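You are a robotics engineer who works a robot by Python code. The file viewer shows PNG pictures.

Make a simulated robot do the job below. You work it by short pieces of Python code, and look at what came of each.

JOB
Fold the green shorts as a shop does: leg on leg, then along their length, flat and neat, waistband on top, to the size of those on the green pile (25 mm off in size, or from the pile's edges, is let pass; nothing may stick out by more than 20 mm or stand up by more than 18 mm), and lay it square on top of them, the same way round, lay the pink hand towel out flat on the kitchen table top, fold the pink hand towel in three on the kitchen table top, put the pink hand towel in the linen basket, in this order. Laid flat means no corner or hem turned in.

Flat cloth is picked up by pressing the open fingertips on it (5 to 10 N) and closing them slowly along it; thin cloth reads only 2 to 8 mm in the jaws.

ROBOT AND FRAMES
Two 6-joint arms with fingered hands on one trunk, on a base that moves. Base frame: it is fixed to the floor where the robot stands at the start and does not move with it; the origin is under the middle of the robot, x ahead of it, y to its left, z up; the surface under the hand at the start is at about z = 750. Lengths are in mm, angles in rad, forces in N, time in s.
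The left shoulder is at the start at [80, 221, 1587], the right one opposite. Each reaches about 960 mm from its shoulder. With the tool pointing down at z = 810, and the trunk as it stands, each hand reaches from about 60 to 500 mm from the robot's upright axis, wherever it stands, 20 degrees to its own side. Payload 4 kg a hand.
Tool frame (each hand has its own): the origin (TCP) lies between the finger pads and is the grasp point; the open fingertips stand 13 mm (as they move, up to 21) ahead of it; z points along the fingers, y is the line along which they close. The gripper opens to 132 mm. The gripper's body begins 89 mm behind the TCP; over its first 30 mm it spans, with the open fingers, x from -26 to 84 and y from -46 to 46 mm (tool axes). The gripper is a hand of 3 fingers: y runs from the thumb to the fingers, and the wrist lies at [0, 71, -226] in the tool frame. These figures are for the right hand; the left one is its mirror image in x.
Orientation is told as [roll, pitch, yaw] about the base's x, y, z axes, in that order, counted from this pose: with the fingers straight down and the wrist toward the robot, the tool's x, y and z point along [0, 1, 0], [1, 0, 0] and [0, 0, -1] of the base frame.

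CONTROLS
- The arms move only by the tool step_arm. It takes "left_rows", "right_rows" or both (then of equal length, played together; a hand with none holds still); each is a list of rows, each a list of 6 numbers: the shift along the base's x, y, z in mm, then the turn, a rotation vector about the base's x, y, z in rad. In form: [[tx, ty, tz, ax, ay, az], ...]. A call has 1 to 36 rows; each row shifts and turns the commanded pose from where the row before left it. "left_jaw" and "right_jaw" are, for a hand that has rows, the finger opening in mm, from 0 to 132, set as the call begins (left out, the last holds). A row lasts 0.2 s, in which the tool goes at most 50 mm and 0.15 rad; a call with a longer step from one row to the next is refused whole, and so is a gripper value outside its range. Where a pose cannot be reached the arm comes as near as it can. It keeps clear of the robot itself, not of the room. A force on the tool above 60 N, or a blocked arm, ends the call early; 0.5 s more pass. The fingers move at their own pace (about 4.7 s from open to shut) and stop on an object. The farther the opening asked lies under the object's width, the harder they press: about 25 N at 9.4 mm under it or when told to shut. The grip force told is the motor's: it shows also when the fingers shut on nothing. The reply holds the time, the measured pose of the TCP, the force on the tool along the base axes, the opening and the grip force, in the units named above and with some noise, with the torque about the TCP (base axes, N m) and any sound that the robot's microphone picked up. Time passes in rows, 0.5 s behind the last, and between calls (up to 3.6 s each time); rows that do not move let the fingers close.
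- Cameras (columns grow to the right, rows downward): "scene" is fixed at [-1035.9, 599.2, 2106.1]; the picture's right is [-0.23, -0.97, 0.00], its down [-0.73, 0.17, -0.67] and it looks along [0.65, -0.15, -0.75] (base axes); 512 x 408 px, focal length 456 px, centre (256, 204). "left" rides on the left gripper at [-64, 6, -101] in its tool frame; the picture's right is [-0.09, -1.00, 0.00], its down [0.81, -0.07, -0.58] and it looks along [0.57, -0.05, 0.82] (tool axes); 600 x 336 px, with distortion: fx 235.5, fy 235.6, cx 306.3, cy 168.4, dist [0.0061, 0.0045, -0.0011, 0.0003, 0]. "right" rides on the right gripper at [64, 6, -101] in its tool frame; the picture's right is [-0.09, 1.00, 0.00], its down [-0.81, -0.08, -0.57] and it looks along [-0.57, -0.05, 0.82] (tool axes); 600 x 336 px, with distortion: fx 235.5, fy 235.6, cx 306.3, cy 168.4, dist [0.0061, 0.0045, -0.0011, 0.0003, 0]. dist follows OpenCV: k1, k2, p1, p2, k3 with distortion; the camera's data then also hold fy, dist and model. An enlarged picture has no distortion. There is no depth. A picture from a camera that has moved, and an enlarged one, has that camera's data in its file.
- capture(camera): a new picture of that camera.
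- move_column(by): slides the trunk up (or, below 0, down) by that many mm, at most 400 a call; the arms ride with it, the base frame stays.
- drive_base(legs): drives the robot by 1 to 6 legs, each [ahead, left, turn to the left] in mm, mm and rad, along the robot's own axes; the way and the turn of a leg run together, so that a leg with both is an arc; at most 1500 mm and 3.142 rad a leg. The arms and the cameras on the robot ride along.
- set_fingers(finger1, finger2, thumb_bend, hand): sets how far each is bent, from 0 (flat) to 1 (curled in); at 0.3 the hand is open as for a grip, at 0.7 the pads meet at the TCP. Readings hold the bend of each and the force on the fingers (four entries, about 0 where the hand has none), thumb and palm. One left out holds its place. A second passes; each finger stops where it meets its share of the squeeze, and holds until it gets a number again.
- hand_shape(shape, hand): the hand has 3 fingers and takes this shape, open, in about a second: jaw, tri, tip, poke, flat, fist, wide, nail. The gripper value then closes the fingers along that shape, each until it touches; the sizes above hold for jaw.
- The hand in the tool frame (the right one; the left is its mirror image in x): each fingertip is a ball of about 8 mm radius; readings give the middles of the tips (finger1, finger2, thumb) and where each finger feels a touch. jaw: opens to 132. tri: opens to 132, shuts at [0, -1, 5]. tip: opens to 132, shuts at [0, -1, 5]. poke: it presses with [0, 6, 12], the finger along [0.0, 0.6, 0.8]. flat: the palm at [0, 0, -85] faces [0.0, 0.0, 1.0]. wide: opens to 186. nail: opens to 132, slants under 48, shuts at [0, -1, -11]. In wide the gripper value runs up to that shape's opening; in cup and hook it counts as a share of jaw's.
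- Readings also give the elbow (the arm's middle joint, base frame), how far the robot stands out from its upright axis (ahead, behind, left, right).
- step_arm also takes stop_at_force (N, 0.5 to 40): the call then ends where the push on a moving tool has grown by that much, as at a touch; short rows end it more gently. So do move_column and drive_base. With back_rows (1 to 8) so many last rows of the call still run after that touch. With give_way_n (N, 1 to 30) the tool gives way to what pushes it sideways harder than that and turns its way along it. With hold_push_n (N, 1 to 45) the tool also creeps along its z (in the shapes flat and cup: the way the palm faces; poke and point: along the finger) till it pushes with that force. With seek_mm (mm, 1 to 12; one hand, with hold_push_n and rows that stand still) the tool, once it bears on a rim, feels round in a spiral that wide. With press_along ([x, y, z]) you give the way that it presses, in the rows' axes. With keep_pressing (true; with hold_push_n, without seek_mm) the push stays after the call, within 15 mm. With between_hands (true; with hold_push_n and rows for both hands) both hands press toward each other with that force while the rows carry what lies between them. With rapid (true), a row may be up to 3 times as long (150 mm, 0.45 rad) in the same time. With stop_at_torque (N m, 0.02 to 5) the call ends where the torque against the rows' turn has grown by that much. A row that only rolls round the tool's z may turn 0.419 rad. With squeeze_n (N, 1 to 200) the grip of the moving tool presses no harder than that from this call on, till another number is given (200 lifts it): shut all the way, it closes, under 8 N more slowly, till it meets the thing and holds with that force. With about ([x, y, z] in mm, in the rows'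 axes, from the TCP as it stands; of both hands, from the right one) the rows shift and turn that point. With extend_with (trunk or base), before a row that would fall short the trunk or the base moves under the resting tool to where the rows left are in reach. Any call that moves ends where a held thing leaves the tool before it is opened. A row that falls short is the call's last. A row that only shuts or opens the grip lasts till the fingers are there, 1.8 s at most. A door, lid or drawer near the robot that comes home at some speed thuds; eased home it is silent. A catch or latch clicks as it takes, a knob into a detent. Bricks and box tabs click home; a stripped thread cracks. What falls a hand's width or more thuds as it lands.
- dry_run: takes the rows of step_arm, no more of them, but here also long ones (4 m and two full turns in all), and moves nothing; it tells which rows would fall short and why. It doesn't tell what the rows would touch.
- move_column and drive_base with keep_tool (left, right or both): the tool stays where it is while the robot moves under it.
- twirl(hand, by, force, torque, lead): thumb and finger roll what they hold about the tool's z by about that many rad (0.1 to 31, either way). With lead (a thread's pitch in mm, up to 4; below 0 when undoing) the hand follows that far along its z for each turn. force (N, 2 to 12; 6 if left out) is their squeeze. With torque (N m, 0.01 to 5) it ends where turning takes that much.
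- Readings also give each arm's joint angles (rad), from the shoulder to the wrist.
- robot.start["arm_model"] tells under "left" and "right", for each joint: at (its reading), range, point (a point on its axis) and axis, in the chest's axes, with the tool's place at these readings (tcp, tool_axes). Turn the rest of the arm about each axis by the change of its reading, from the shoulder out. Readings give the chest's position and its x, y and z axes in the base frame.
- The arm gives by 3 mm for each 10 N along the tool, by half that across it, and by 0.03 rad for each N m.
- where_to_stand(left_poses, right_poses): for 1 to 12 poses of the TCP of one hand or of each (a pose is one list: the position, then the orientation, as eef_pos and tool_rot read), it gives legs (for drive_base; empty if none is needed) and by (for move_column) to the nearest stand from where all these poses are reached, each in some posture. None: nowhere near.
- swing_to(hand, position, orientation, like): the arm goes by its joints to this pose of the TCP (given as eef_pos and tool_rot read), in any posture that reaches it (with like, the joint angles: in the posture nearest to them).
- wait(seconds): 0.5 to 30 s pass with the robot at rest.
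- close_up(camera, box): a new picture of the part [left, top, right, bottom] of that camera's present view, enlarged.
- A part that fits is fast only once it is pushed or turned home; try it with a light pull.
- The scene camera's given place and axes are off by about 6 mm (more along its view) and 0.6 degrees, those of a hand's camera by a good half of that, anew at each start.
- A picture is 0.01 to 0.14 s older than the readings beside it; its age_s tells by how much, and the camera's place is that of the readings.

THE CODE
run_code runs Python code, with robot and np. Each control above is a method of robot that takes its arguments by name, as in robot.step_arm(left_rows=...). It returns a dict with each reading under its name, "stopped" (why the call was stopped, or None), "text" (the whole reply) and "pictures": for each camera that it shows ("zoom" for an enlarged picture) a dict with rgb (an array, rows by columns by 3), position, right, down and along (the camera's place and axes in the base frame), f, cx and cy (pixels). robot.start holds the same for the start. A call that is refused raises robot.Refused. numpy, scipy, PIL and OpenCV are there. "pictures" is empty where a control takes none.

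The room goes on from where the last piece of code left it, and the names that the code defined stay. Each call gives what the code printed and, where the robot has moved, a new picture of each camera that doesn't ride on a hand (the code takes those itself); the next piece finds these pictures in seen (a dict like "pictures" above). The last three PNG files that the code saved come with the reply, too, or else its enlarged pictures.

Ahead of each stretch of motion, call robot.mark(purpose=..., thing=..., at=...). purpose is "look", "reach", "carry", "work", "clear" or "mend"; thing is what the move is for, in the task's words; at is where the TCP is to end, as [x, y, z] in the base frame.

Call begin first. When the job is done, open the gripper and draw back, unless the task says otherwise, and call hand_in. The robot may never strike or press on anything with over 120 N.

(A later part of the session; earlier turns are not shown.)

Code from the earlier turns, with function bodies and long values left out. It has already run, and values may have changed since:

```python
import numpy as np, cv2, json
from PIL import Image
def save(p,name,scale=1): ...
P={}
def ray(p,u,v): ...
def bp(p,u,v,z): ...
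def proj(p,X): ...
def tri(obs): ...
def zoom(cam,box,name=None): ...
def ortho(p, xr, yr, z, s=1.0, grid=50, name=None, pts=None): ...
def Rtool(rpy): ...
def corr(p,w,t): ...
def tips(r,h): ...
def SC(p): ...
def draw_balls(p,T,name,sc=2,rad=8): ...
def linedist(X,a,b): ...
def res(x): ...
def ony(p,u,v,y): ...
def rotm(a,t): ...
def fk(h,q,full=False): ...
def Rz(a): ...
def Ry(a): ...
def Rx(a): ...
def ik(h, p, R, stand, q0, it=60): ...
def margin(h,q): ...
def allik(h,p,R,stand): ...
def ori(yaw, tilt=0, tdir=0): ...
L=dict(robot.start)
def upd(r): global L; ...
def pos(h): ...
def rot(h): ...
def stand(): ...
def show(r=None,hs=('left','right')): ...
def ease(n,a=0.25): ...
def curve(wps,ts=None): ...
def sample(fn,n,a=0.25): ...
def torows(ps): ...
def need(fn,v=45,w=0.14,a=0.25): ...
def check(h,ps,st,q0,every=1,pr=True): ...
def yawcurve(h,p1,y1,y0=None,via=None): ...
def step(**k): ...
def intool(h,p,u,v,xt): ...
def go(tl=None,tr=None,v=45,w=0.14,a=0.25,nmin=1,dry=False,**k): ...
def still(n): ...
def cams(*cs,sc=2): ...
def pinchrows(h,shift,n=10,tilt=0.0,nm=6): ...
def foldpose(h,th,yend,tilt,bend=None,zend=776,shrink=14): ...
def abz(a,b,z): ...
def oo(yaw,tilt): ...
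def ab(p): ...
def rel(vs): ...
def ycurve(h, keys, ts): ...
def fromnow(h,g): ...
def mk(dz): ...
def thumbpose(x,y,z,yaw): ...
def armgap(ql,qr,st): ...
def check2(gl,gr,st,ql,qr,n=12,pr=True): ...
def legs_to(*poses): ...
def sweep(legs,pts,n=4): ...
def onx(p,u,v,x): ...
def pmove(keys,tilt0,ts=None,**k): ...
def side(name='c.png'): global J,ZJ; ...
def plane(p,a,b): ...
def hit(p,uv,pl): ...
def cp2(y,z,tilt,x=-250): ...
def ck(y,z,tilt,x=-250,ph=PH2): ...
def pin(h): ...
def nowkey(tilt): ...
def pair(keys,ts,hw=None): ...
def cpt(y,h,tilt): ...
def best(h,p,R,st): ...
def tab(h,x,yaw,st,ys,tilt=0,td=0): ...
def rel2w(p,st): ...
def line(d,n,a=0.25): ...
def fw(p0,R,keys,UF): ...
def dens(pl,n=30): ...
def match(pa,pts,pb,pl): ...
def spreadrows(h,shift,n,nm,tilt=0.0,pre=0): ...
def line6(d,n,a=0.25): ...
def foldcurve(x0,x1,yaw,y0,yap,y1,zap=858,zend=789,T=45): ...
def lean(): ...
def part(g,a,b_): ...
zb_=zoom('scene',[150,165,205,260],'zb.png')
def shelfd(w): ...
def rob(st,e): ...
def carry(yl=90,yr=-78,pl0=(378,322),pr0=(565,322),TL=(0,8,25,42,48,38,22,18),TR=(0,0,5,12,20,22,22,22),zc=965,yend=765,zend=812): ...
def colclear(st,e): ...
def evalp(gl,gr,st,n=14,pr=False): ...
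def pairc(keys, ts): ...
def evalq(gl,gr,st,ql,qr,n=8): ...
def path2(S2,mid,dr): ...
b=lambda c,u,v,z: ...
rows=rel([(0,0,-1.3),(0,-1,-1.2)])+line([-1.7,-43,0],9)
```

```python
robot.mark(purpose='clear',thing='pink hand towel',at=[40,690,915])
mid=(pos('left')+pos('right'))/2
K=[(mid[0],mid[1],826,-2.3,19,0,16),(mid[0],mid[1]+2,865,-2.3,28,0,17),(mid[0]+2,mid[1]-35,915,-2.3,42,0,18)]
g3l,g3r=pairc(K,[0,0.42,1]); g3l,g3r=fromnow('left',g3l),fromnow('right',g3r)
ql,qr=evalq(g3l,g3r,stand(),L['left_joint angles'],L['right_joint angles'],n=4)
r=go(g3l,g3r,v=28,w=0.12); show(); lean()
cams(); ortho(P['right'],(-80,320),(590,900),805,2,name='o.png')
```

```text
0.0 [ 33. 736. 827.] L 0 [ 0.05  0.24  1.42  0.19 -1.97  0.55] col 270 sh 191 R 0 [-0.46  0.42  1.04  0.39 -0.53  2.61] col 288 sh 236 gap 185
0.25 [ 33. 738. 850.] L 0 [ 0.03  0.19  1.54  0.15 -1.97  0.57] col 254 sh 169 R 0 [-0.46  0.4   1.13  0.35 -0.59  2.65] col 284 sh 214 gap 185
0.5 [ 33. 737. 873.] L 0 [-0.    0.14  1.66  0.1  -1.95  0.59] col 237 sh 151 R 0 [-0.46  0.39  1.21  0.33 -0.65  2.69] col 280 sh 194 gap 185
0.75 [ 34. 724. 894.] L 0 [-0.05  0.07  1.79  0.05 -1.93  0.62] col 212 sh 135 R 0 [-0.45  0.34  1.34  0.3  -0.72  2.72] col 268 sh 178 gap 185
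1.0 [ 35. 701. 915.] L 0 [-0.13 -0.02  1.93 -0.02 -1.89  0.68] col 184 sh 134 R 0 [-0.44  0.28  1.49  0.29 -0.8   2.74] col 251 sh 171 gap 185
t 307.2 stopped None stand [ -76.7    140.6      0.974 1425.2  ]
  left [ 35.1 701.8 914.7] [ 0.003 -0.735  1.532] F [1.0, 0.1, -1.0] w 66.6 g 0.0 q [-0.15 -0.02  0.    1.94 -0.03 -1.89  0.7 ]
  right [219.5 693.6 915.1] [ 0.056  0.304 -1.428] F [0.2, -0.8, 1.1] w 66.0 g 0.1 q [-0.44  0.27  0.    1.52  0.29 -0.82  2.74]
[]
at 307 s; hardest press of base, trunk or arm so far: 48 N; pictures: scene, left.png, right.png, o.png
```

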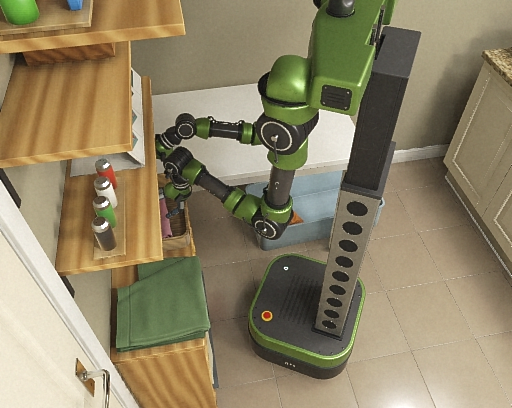

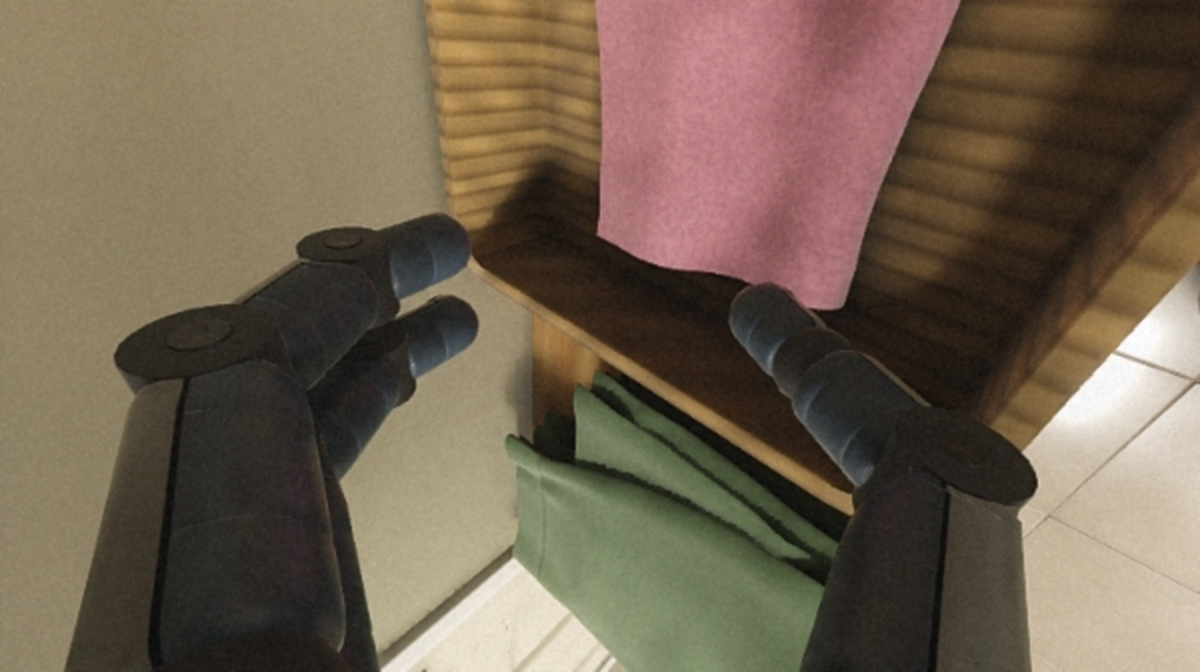

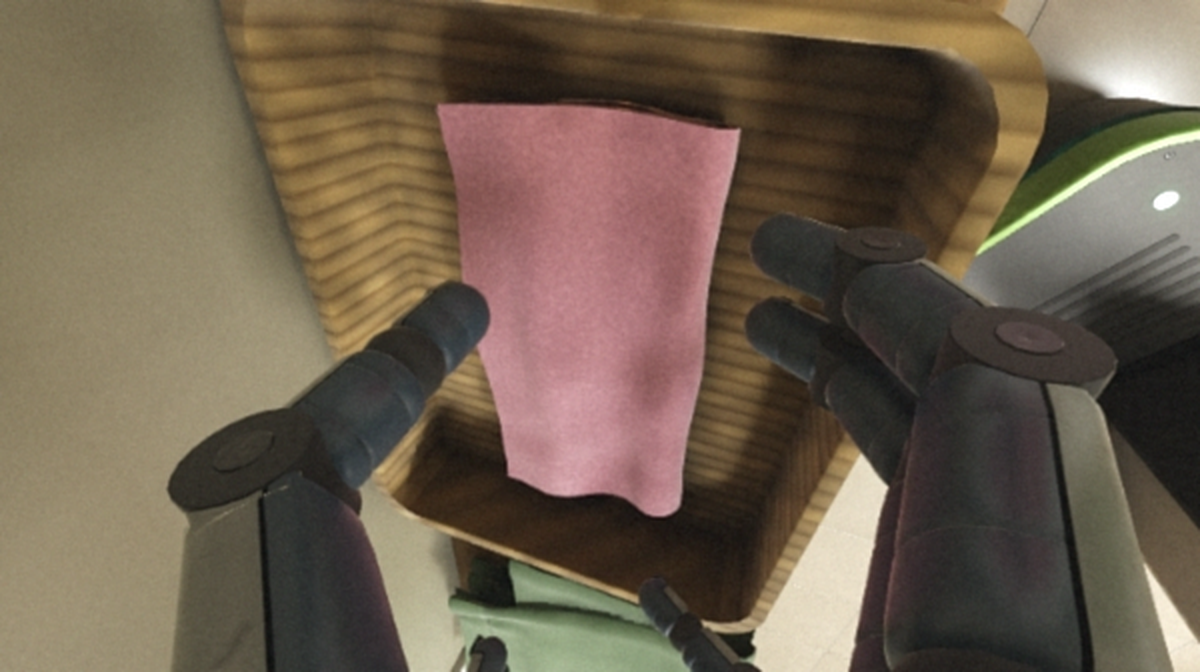

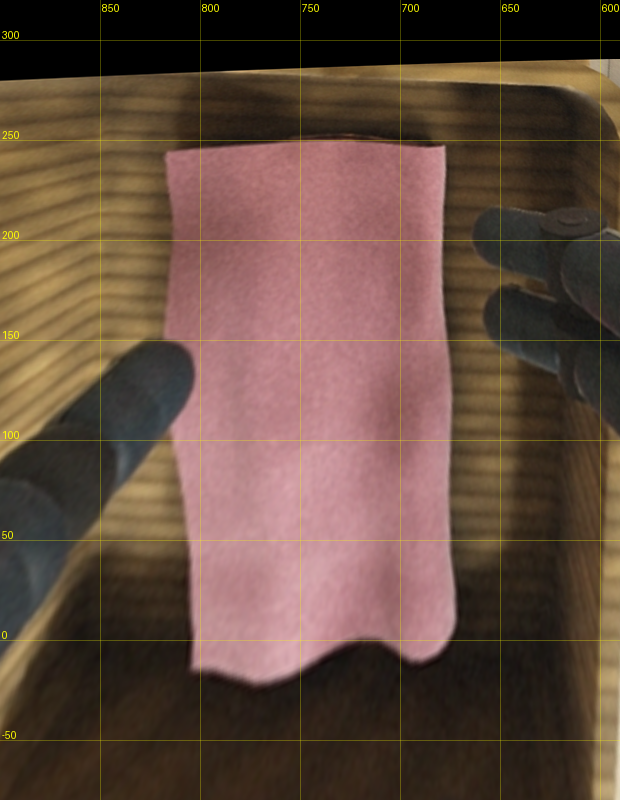

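```python
match(P['left'],[(299,117),(312,125),(327,132),(345,135),(362,139),(405,152),(418,154)],P['right'],[(254,238),(270,246),(285,249),(300,246),(312,249),(322,257),(333,258),(340,250)])
zl=zoom('left',[230,170,430,336],'zl.png'); zr=zoom('right',[205,35,385,135],'zr.png'); zs=zoom('scene',[150,180,200,255],'zs.png')
```

```text
(598, 234) [  4. 795. 819.] 0.4 [254. 238.]
(624, 250) [  2. 775. 821.] 0.0 [266. 244.]
(654, 264) [  1. 756. 820.] 0.1 [278. 248.]
(690, 270) [  3. 739. 816.] 0.2 [291. 248.]
(724, 278) [  2. 725. 807.] 0.0 [302. 247.]
(810, 304) [ 10. 682. 818.] 0.0 [331. 258.]
(836, 308) [  6. 675. 805.] 0.0 [337. 253.]
at 307 s; hardest press of base, trunk or arm so far: 48 N; pictures: zl.png, zr.png, zs.png
```

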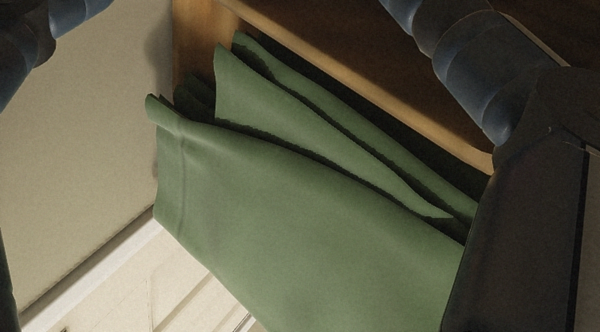

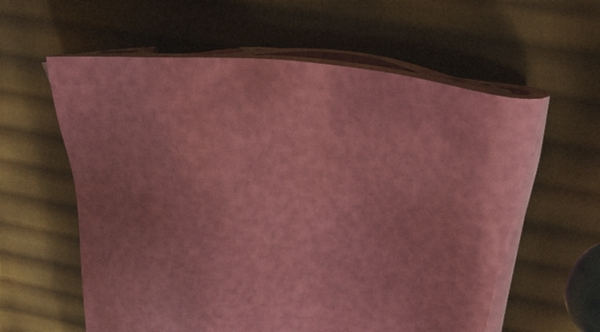

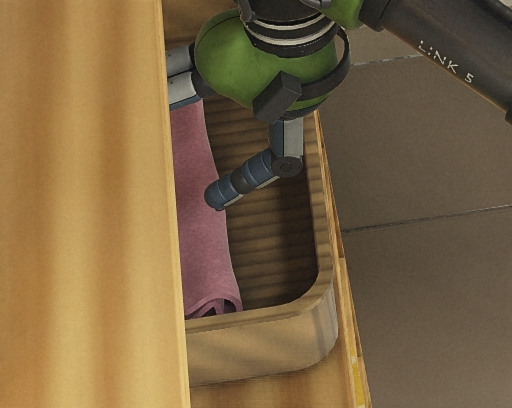

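```python
robot.mark(purpose='clear',thing='pink hand towel',at=[85,490,945])
mid=(pos('left')+pos('right'))/2
K=[(mid[0],mid[1],915,-2.3,42,0,18),(138,620,940,0,46,-6,17),(175,495,945,10,42,-16,15)]
g4l,g4r=pairc(K,[0,0.4,1]); g4l,g4r=fromnow('left',g4l),fromnow('right',g4r)
ql,qr=evalq(g4l,g4r,stand(),L['left_joint angles'],L['right_joint angles'],n=4)
r=go(g4l,g4r,v=32,w=0.12,left_jaw=110,right_jaw=110); show(); lean()
cams('right'); z1=zoom('scene',[100,160,230,365],'z1.png')
zf=zoom('scene',[105,245,225,365]); ortho(SC(zf),(-450,-50),(560,940),825,2,name='o.png')
zb3=zoom('scene',[150,165,205,260]); print(np.abs(zb3['rgb'].astype(float)-zb_['rgb']).mean(), bp(SC(zb3),262,30,848).round())
Image.fromarray(np.hstack([zb_['rgb'],zb3['rgb']]).astype(np.uint8)).save('cmp.png')
```

```text
0.0 [ 35. 702. 915.] L 0 [-0.13 -0.01  1.92 -0.02 -1.89  0.69] col 184 sh 135 R 0 [-0.44  0.28  1.49  0.29 -0.81  2.74] col 252 sh 170 gap 185
0.25 [ 41. 652. 934.] L 0 [-0.25 -0.13  2.08 -0.04 -1.86  0.8 ] col 156 sh 159 R 0 [-0.41  0.18  1.69  0.32 -0.93  2.72] col 226 sh 182 gap 185
0.5 [ 50. 598. 941.] L 0 [-0.39 -0.21  2.18 -0.03 -1.83  0.97] col 149 sh 198 R 0 [-0.35  0.08  1.84  0.39 -1.01  2.64] col 203 sh 210 gap 185
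0.75 [ 64. 541. 944.] L 0 [-0.58 -0.26  2.23 -0.02 -1.81  1.2 ] col 158 sh 243 R 0 [-0.27 -0.    1.95  0.5  -1.11  2.51] col 185 sh 243 gap 185
1.0 [ 84. 479. 945.] L 0 [-0.78 -0.25  2.24  0.   -1.81  1.49] col 168 sh 288 R 0 [-0.15 -0.07  2.03  0.64 -1.24  2.35] col 171 sh 277 gap 185
t 310.6 stopped None stand [ -76.7    140.6      0.974 1425.2  ]
  left [ 84.3 478.3 945.4] [-0.244 -0.698  1.836] F [1.7, -0.1, -0.7] w 111.5 g 0.0 q [-0.8  -0.24  0.    2.24 -0.   -1.81  1.5 ]
  right [265.7 511.1 945. ] [ 0.045  0.258 -1.215] F [-0.7, -0.9, 0.7] w 110.2 g 0.2 q [-0.14 -0.08  0.    2.04  0.64 -1.24  2.34]
[]
14.264369191687091 [282. 609. 848.]
at 311 s; hardest press of base, trunk or arm so far: 48 N; pictures: scene, z1.png, o.png, cmp.png
```

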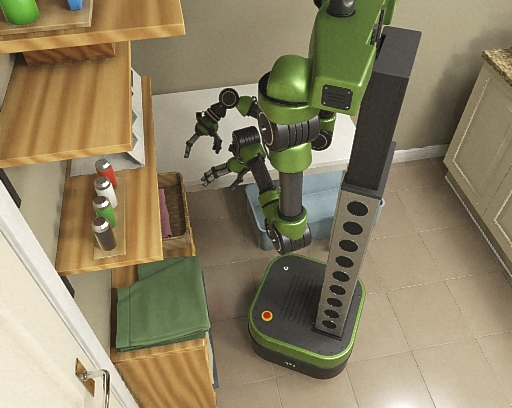

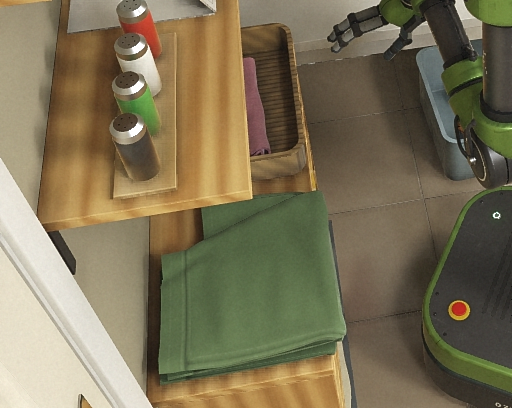

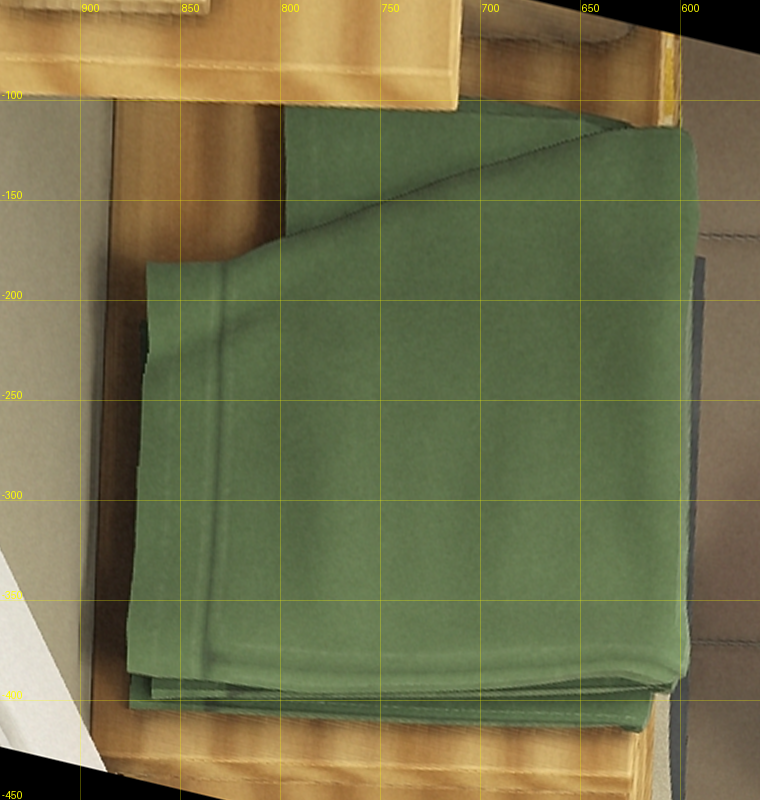

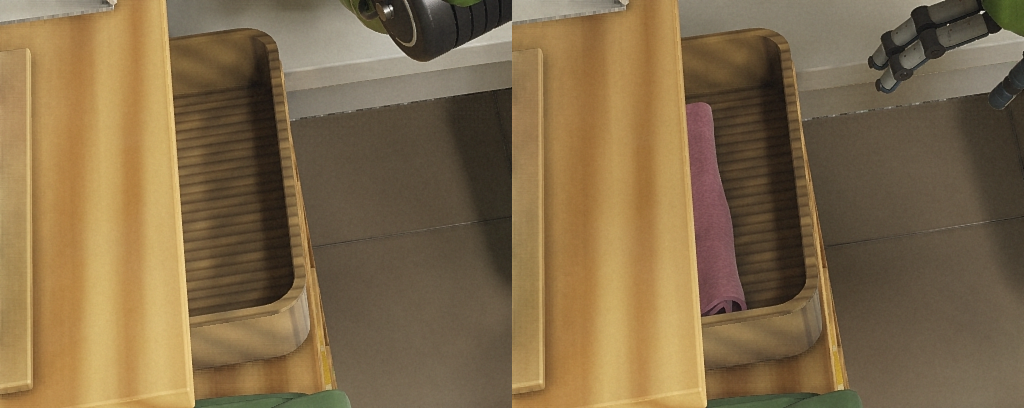

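Request:
hand_in()

```text
Handed in.
```

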